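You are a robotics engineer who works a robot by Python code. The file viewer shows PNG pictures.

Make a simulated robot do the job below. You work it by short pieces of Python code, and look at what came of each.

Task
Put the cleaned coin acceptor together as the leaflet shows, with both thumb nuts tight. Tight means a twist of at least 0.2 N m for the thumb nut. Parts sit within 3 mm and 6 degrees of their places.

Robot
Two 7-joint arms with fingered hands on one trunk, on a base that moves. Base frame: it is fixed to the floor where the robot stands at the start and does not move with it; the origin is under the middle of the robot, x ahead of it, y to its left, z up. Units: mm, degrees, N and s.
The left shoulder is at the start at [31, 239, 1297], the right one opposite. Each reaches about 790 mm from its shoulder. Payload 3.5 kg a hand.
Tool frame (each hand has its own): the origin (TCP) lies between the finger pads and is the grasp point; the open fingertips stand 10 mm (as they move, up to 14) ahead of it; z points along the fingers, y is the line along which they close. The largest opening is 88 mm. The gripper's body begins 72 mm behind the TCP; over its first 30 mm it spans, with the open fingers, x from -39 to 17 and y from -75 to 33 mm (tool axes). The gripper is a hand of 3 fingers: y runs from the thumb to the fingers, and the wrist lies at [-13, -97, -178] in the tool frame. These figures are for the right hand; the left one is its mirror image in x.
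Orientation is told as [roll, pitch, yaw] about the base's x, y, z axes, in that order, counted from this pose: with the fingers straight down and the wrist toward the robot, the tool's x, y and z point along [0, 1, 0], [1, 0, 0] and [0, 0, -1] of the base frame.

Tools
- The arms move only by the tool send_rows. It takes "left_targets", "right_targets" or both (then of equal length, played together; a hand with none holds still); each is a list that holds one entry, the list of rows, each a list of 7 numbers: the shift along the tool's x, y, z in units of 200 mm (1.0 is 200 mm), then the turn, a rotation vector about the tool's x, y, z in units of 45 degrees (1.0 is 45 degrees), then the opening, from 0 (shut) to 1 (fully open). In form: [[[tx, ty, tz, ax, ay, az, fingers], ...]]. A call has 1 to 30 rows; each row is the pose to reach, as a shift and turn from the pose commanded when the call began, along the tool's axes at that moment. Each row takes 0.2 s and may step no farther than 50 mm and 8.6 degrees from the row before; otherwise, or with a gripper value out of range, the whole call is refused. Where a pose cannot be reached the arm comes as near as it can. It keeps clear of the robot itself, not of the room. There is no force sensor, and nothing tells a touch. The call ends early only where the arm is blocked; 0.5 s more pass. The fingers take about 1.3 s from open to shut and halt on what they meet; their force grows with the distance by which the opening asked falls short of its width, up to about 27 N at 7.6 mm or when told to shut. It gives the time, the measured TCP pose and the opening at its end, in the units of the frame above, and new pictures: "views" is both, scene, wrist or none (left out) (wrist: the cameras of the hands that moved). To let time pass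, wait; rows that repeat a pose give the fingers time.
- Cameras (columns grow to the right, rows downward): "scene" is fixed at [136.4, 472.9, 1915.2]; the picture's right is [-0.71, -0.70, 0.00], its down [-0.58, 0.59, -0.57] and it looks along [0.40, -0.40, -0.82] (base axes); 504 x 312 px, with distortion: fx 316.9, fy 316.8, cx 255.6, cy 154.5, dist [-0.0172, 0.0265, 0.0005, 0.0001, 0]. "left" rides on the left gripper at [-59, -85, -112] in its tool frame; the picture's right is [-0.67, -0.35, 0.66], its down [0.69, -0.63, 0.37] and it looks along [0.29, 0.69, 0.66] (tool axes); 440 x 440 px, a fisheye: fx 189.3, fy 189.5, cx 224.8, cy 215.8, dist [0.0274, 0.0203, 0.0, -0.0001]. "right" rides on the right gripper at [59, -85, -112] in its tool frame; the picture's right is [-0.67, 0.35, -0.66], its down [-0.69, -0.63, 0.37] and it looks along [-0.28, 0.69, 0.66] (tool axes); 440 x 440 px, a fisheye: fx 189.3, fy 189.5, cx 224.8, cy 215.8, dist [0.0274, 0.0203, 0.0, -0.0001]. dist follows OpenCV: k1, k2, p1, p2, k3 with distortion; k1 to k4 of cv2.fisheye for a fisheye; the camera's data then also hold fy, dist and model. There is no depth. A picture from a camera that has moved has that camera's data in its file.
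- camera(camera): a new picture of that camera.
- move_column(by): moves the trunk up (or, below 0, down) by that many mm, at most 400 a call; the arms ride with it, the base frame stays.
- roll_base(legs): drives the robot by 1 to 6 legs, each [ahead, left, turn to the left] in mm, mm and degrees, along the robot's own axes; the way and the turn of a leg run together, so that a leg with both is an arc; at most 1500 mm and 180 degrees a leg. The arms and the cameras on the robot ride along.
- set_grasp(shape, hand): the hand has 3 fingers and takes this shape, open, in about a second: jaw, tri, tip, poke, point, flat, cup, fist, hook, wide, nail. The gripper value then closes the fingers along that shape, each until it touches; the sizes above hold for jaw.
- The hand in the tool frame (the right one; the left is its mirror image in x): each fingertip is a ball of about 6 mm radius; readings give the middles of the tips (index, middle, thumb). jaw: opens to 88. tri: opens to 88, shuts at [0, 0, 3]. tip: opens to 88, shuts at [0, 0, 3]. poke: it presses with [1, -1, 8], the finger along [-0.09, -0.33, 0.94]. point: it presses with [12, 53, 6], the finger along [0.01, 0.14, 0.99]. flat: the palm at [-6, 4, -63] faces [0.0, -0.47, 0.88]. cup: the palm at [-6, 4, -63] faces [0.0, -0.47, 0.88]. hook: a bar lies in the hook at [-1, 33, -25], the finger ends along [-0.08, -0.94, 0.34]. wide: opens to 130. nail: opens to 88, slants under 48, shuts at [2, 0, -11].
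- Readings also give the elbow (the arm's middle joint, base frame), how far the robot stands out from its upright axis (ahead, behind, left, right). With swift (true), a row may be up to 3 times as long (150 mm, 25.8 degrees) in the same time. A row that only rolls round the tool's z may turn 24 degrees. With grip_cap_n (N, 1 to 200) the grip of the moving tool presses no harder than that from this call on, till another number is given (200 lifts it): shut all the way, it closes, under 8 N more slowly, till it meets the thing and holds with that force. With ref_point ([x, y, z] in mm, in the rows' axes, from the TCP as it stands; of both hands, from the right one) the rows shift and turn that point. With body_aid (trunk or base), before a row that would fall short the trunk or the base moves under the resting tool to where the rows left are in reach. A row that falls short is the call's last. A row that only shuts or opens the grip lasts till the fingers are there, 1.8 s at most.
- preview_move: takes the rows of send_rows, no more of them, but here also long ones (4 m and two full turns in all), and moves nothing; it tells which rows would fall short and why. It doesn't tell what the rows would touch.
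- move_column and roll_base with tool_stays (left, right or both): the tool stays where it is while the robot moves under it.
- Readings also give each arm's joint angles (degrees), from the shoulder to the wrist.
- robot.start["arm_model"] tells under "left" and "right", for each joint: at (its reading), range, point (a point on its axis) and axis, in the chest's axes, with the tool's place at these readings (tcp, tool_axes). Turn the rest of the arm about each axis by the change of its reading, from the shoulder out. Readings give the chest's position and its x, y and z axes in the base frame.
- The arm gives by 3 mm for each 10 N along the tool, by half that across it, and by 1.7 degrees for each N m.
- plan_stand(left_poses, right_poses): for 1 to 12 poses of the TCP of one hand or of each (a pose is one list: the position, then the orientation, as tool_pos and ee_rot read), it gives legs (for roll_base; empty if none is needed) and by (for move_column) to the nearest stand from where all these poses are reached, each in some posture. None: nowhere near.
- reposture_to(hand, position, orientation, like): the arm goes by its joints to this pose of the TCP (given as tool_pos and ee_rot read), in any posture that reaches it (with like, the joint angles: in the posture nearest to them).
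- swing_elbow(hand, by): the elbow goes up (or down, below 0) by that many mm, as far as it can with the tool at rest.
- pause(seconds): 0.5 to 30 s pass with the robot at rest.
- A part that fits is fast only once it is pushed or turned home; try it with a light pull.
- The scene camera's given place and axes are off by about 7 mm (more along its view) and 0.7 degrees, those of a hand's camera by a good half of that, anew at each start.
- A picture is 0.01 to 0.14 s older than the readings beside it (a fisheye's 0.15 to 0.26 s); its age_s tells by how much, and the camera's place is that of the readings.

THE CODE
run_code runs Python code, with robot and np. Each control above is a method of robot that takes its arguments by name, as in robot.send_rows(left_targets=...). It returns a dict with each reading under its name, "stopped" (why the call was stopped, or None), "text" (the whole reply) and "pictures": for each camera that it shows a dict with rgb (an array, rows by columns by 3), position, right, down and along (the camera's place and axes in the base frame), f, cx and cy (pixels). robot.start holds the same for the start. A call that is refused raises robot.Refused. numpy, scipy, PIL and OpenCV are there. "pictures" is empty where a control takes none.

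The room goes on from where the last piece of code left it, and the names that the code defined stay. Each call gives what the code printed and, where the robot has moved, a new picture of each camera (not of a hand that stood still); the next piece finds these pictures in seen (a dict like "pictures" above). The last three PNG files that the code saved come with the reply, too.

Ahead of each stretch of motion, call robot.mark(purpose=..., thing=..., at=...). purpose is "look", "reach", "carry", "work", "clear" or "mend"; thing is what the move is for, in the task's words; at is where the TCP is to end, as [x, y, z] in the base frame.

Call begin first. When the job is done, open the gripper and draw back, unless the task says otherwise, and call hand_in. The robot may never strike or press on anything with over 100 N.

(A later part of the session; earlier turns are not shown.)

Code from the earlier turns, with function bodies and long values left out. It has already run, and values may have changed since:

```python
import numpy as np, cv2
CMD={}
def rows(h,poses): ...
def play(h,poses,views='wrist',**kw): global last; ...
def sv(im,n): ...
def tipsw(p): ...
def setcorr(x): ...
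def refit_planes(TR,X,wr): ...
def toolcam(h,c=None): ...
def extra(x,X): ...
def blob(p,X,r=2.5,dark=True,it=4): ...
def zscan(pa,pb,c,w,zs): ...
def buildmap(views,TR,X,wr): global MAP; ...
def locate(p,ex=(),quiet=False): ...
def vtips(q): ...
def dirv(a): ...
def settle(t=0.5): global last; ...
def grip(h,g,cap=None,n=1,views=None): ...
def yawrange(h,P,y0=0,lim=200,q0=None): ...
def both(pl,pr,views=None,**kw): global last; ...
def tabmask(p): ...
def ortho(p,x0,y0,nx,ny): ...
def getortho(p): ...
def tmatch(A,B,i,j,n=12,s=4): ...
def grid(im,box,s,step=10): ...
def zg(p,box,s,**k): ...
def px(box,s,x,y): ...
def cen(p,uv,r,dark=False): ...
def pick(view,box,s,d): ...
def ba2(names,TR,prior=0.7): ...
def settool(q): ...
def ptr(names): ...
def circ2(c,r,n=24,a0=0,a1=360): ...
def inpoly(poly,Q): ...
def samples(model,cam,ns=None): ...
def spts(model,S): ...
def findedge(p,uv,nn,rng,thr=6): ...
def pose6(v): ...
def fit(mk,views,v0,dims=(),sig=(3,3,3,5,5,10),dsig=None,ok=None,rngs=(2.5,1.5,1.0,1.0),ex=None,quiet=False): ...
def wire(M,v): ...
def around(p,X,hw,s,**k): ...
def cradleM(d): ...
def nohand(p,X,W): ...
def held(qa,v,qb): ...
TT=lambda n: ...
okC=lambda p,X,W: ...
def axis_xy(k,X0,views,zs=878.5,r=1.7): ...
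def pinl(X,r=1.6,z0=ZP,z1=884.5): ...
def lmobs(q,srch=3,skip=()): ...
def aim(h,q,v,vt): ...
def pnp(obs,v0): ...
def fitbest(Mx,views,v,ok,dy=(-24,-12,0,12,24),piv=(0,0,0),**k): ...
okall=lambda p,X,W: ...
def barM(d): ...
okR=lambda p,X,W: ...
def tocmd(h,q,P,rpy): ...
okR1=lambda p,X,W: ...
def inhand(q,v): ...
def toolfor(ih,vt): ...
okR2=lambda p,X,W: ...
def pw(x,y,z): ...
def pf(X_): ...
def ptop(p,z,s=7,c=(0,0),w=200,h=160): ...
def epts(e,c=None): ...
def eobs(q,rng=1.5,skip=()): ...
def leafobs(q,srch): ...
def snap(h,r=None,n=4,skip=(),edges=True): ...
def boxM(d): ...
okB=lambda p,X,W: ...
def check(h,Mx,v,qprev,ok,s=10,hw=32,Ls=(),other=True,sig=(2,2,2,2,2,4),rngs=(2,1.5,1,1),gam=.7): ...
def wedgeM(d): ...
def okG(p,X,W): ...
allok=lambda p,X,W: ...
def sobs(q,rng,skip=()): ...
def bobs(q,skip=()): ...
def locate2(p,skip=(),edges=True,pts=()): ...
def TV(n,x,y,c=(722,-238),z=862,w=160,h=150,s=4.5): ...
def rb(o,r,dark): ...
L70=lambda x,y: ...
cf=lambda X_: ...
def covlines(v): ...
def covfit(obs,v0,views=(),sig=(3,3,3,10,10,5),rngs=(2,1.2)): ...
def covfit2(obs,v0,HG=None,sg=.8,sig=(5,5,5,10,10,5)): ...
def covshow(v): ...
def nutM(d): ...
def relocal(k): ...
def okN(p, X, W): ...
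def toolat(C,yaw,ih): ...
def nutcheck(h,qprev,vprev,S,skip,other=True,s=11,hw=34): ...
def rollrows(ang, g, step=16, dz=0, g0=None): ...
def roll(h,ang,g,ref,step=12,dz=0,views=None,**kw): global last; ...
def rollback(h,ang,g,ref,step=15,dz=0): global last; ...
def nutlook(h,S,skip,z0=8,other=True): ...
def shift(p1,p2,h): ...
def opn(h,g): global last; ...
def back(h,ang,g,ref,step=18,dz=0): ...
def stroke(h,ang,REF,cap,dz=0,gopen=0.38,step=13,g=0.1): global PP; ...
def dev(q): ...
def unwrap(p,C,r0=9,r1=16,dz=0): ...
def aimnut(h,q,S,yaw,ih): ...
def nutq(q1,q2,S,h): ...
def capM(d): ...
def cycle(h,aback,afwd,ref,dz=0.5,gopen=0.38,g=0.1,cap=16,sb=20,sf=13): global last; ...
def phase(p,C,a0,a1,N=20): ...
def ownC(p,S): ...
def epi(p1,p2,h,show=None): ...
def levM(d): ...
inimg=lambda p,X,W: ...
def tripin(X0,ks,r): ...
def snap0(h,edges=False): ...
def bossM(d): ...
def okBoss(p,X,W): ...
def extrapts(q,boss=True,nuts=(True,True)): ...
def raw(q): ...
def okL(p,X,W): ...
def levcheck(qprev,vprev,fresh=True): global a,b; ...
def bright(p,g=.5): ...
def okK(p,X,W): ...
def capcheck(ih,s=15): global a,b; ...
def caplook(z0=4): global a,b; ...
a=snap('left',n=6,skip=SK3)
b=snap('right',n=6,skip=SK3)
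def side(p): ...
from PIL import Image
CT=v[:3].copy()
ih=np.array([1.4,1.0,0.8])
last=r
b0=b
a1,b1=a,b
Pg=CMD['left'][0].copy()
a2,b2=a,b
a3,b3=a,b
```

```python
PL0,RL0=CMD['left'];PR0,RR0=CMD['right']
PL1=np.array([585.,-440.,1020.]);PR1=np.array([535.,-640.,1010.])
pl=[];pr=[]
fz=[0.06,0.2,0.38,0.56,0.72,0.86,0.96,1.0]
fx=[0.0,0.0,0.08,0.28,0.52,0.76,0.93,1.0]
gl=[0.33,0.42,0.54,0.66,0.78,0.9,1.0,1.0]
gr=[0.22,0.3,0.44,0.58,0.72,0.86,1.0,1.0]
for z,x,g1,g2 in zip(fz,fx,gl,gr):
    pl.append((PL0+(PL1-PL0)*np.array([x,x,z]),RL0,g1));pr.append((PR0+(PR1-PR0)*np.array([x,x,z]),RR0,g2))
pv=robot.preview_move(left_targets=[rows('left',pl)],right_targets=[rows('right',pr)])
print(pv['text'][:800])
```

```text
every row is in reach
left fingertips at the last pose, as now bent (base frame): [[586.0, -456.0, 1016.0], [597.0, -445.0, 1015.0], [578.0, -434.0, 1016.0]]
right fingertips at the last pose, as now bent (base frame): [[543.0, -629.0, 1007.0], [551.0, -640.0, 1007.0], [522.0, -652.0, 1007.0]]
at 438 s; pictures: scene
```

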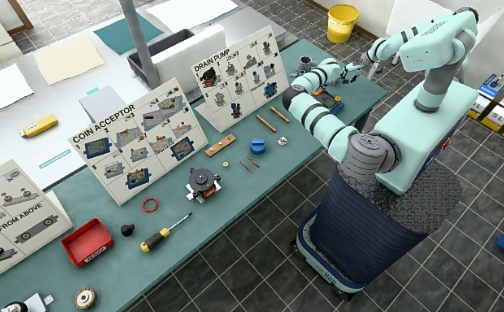

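```python
robot.mark(purpose='clear',thing='coin acceptor',at=[585,-445,1018])
opn('left',0.28)
both(pl,pr)
settle(0.5)
v=caplook(4.6)
sv(np.hstack([np.array(Image.fromarray(p['rgb'].astype(np.uint8)).resize((880,880),Image.LANCZOS)) for p in (a,b)]),'a.png')
sv(np.hstack([around(p,np.array([612,-445,885.]),75,5) for p in (a,b)]),'c.png')
```

```text
left t 442.0 pos [ 586.  -444.5 1018.5] err [ 1.  -4.5 -1.5] rot [0.2, 0.2, -50.0] gap 81.7 q [100.4, 26.4, -82.4, 106.3, 80.7, -69.4, 81.9]  
right t 442.0 pos [ 534.9 -643.3 1010.2] err [-0.1 -3.3  0.2] rot [0.1, -0.1, 35.0] gap 87.3 q [72.4, 117.0, -83.7, 136.3, 105.9, -33.4, 5.5]  
L213 n 45 vis tcp [ 585.42 -443.92 1018.16] [  0.31   0.12 -50.06] | vis-cmd [ 0.42 -3.92 -1.84] vis-read [-0.48  0.58 -0.24]
   lm {'tabR': [-0.2, -0.4], 'tabL': [-0.1, -0.0]} {'front': 0.1, 'rshort': -0.1, 'rwall': 0.1, 'lwin': -0.5, 'bback': -0.2, 'bleft': 0.1} {'red': 0.21, 'green': 0.27}
R214 n 34 vis tcp [ 532.99 -645.17 1010.58] [ 0.24 -0.04 35.  ] | vis-cmd [-2.01 -5.17  0.58] vis-read [-1.91 -1.87  0.48]
   lm {'tabR': [0.1, 0.2]} {'front': 0.2, 'back': 0.2, 'rshort': -0.1, 'rwall': 0.3, 'lwin': 0.2, 'bback': -0.1} {'cradle': 0.24, 'red': 0.21, 'green': 0.47}
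cap top - post tip [-0.07  0.15  4.24] [-0.93 -1.54]
cap top - post tip [-0.24  0.14  4.45] [-1.21 -2.08]
at 447 s; pictures: scene, right, left, b.png, a.png, c.png
```

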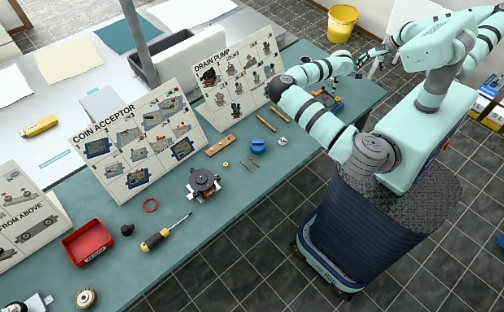

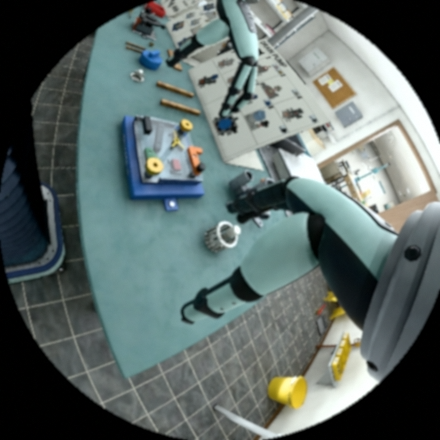

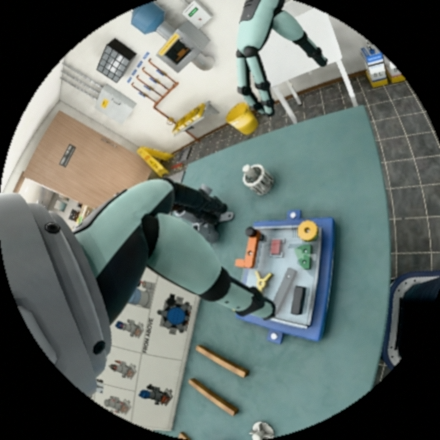

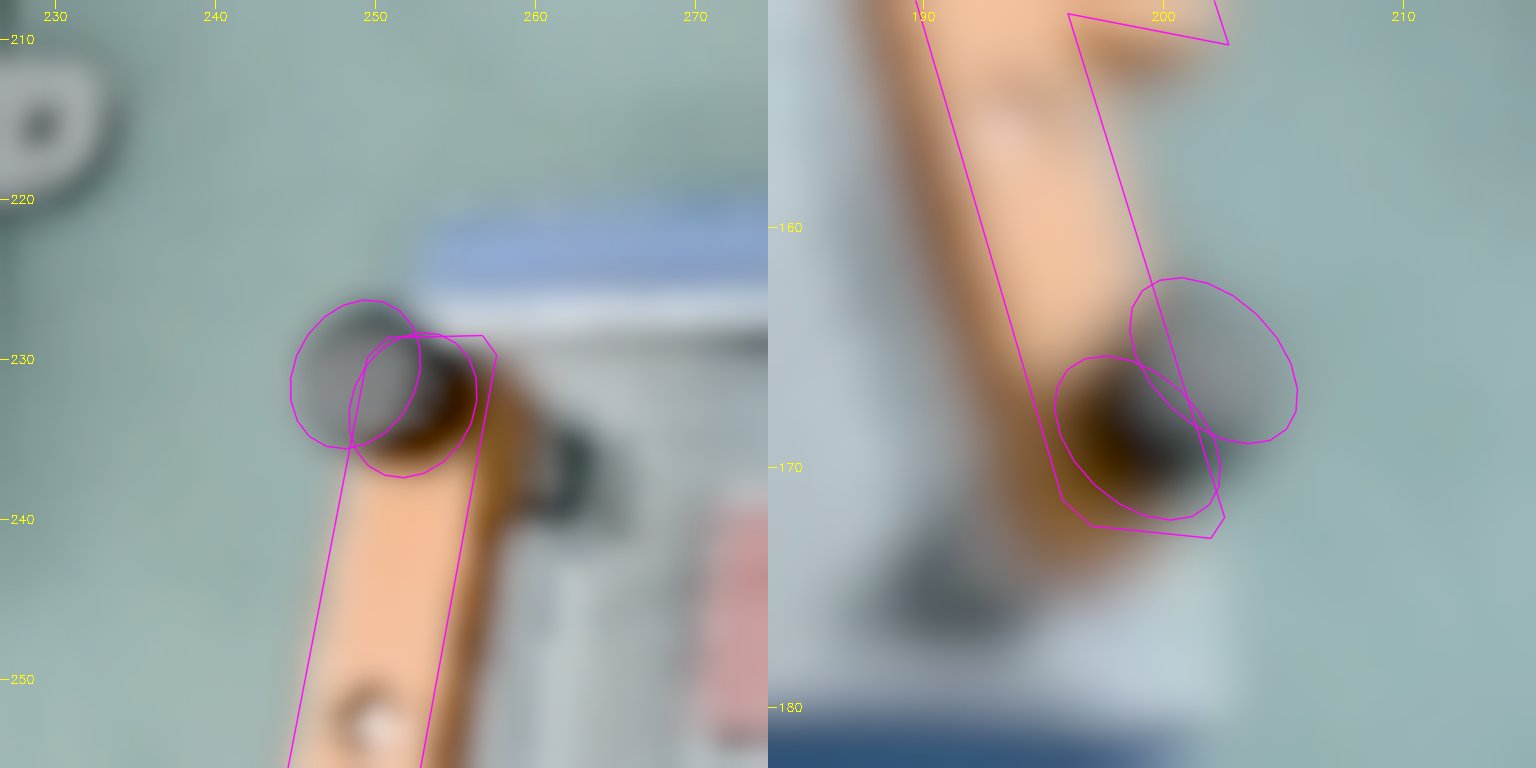

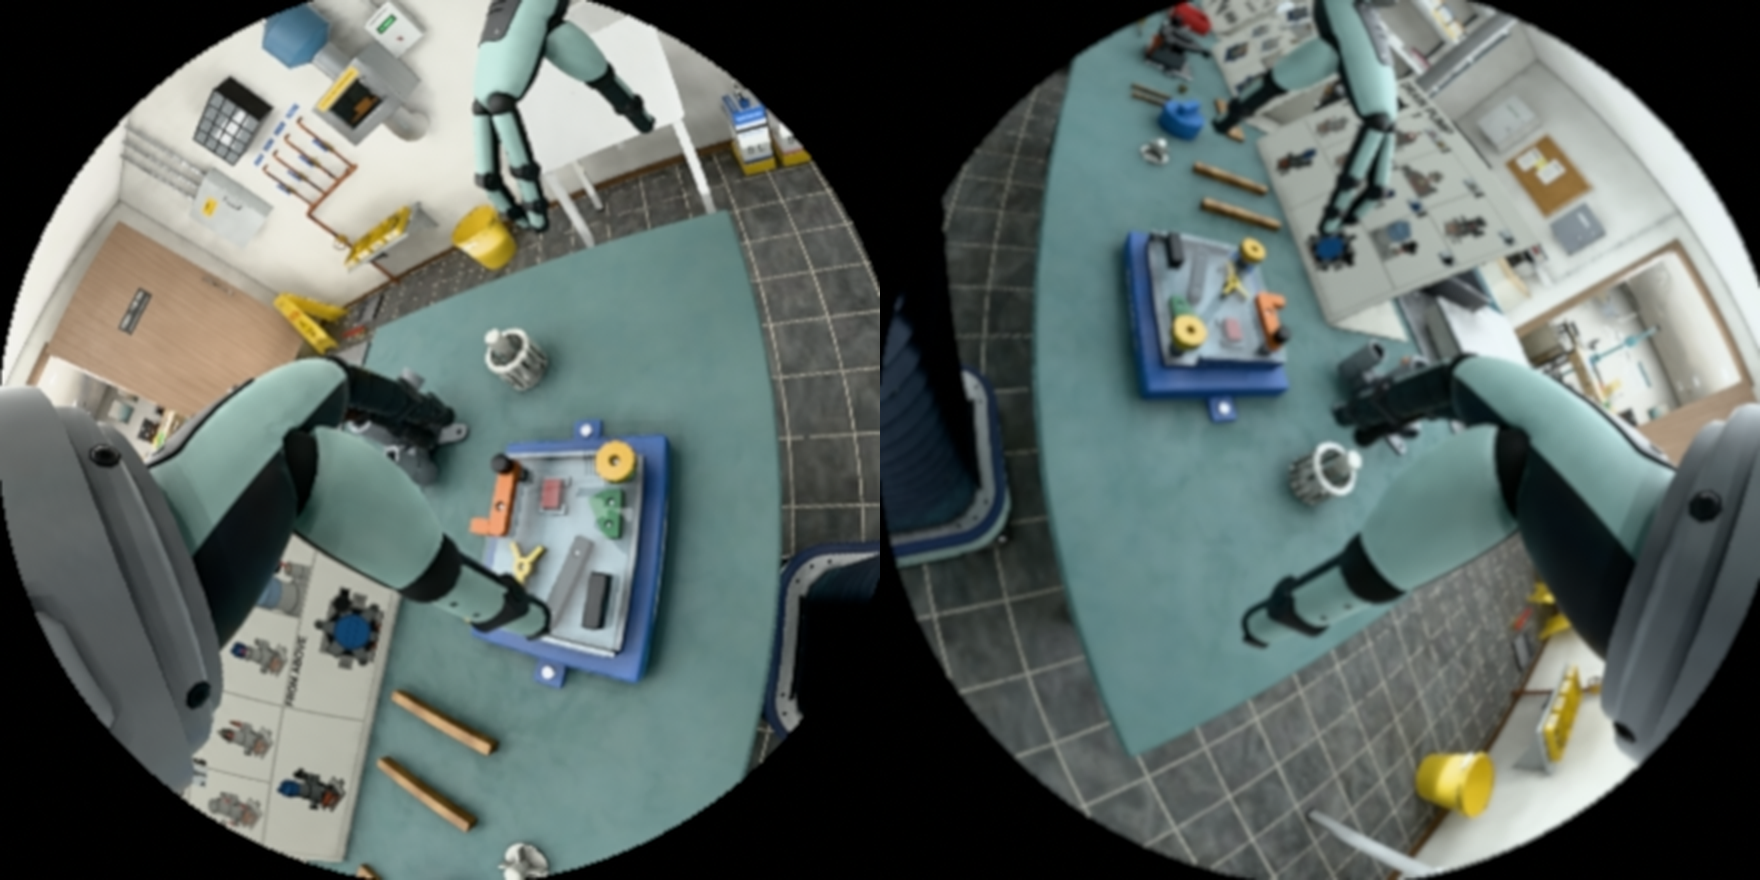

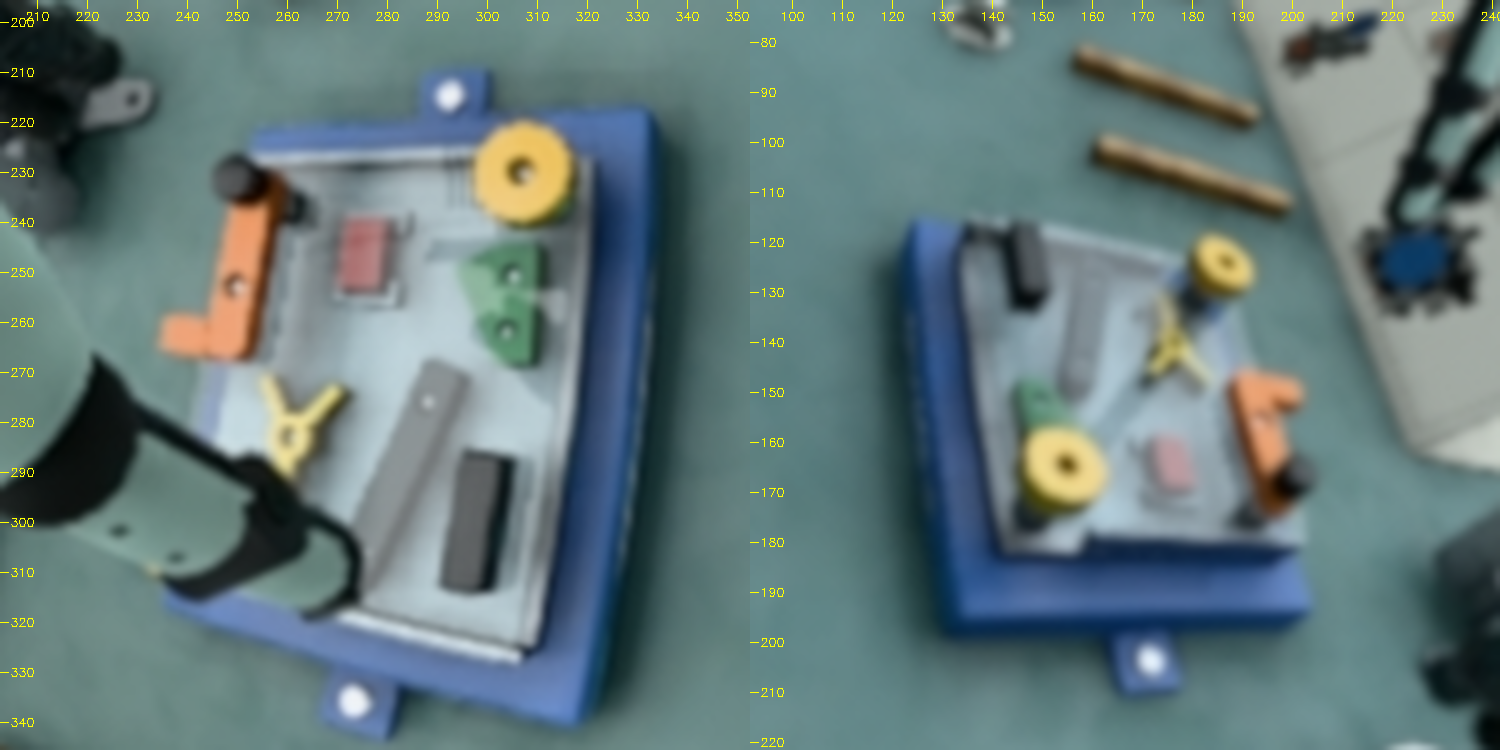

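```python
s0=robot.start['pictures']['scene']['rgb'];s1=robot.camera(camera='scene')['pictures']['scene']['rgb']
up=lambda im:np.array(Image.fromarray(np.asarray(im).astype(np.uint8)[10:312,0:420]).resize((1260,906),Image.LANCZOS))
sv(up(s0),'a.png');sv(up(s1),'b.png')
```

```text
at 449 s; pictures: a.png, b.png
```

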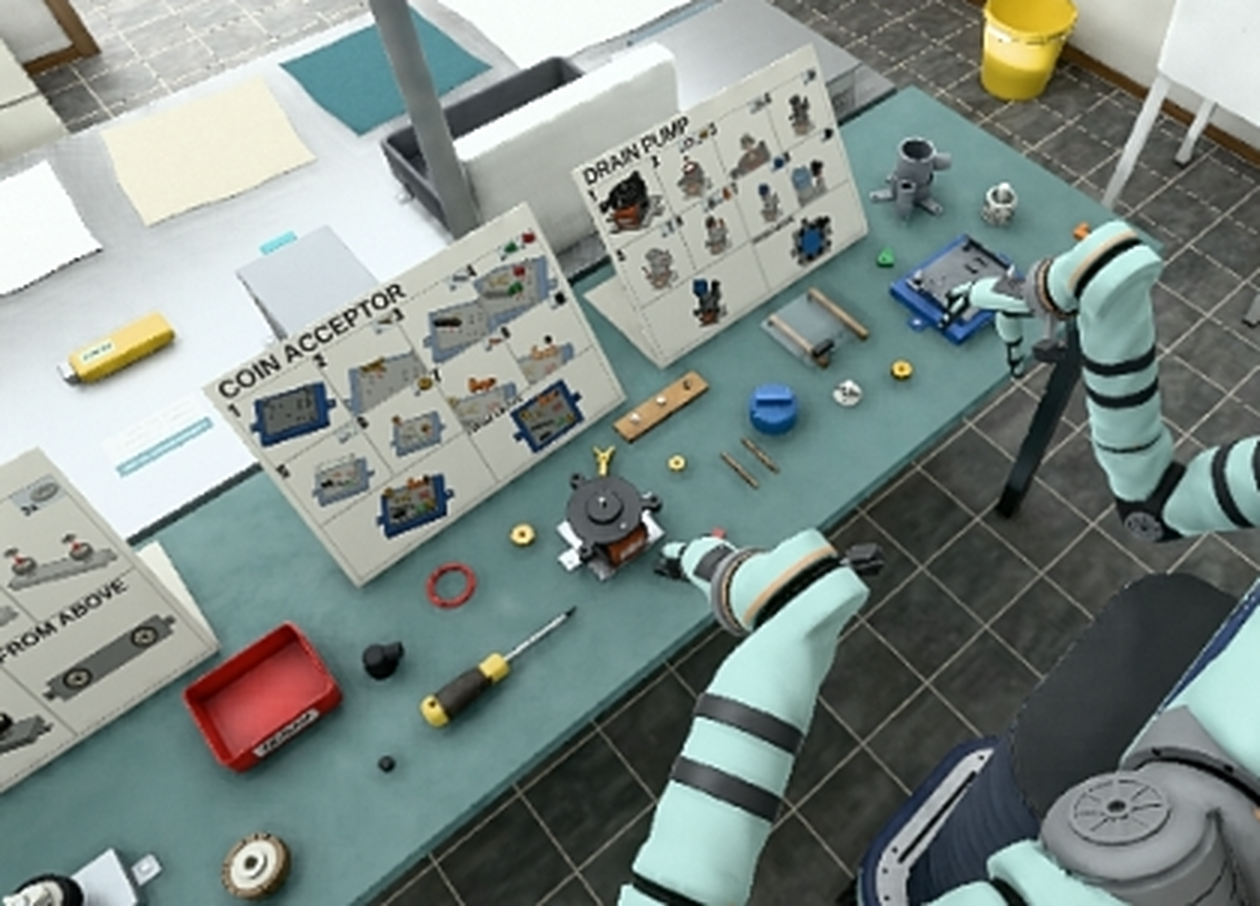

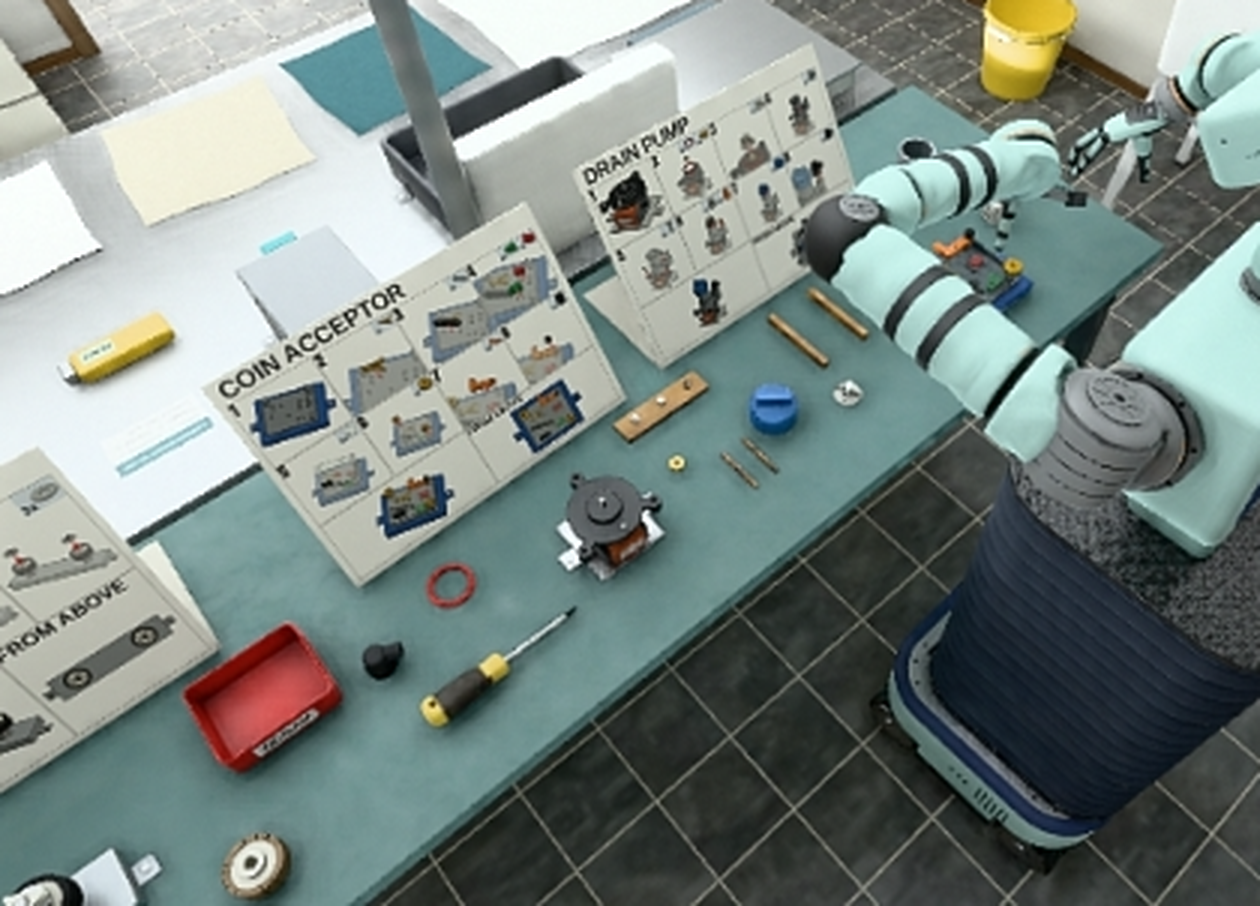

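Request:
hand_in()

```text
Handed in.
```

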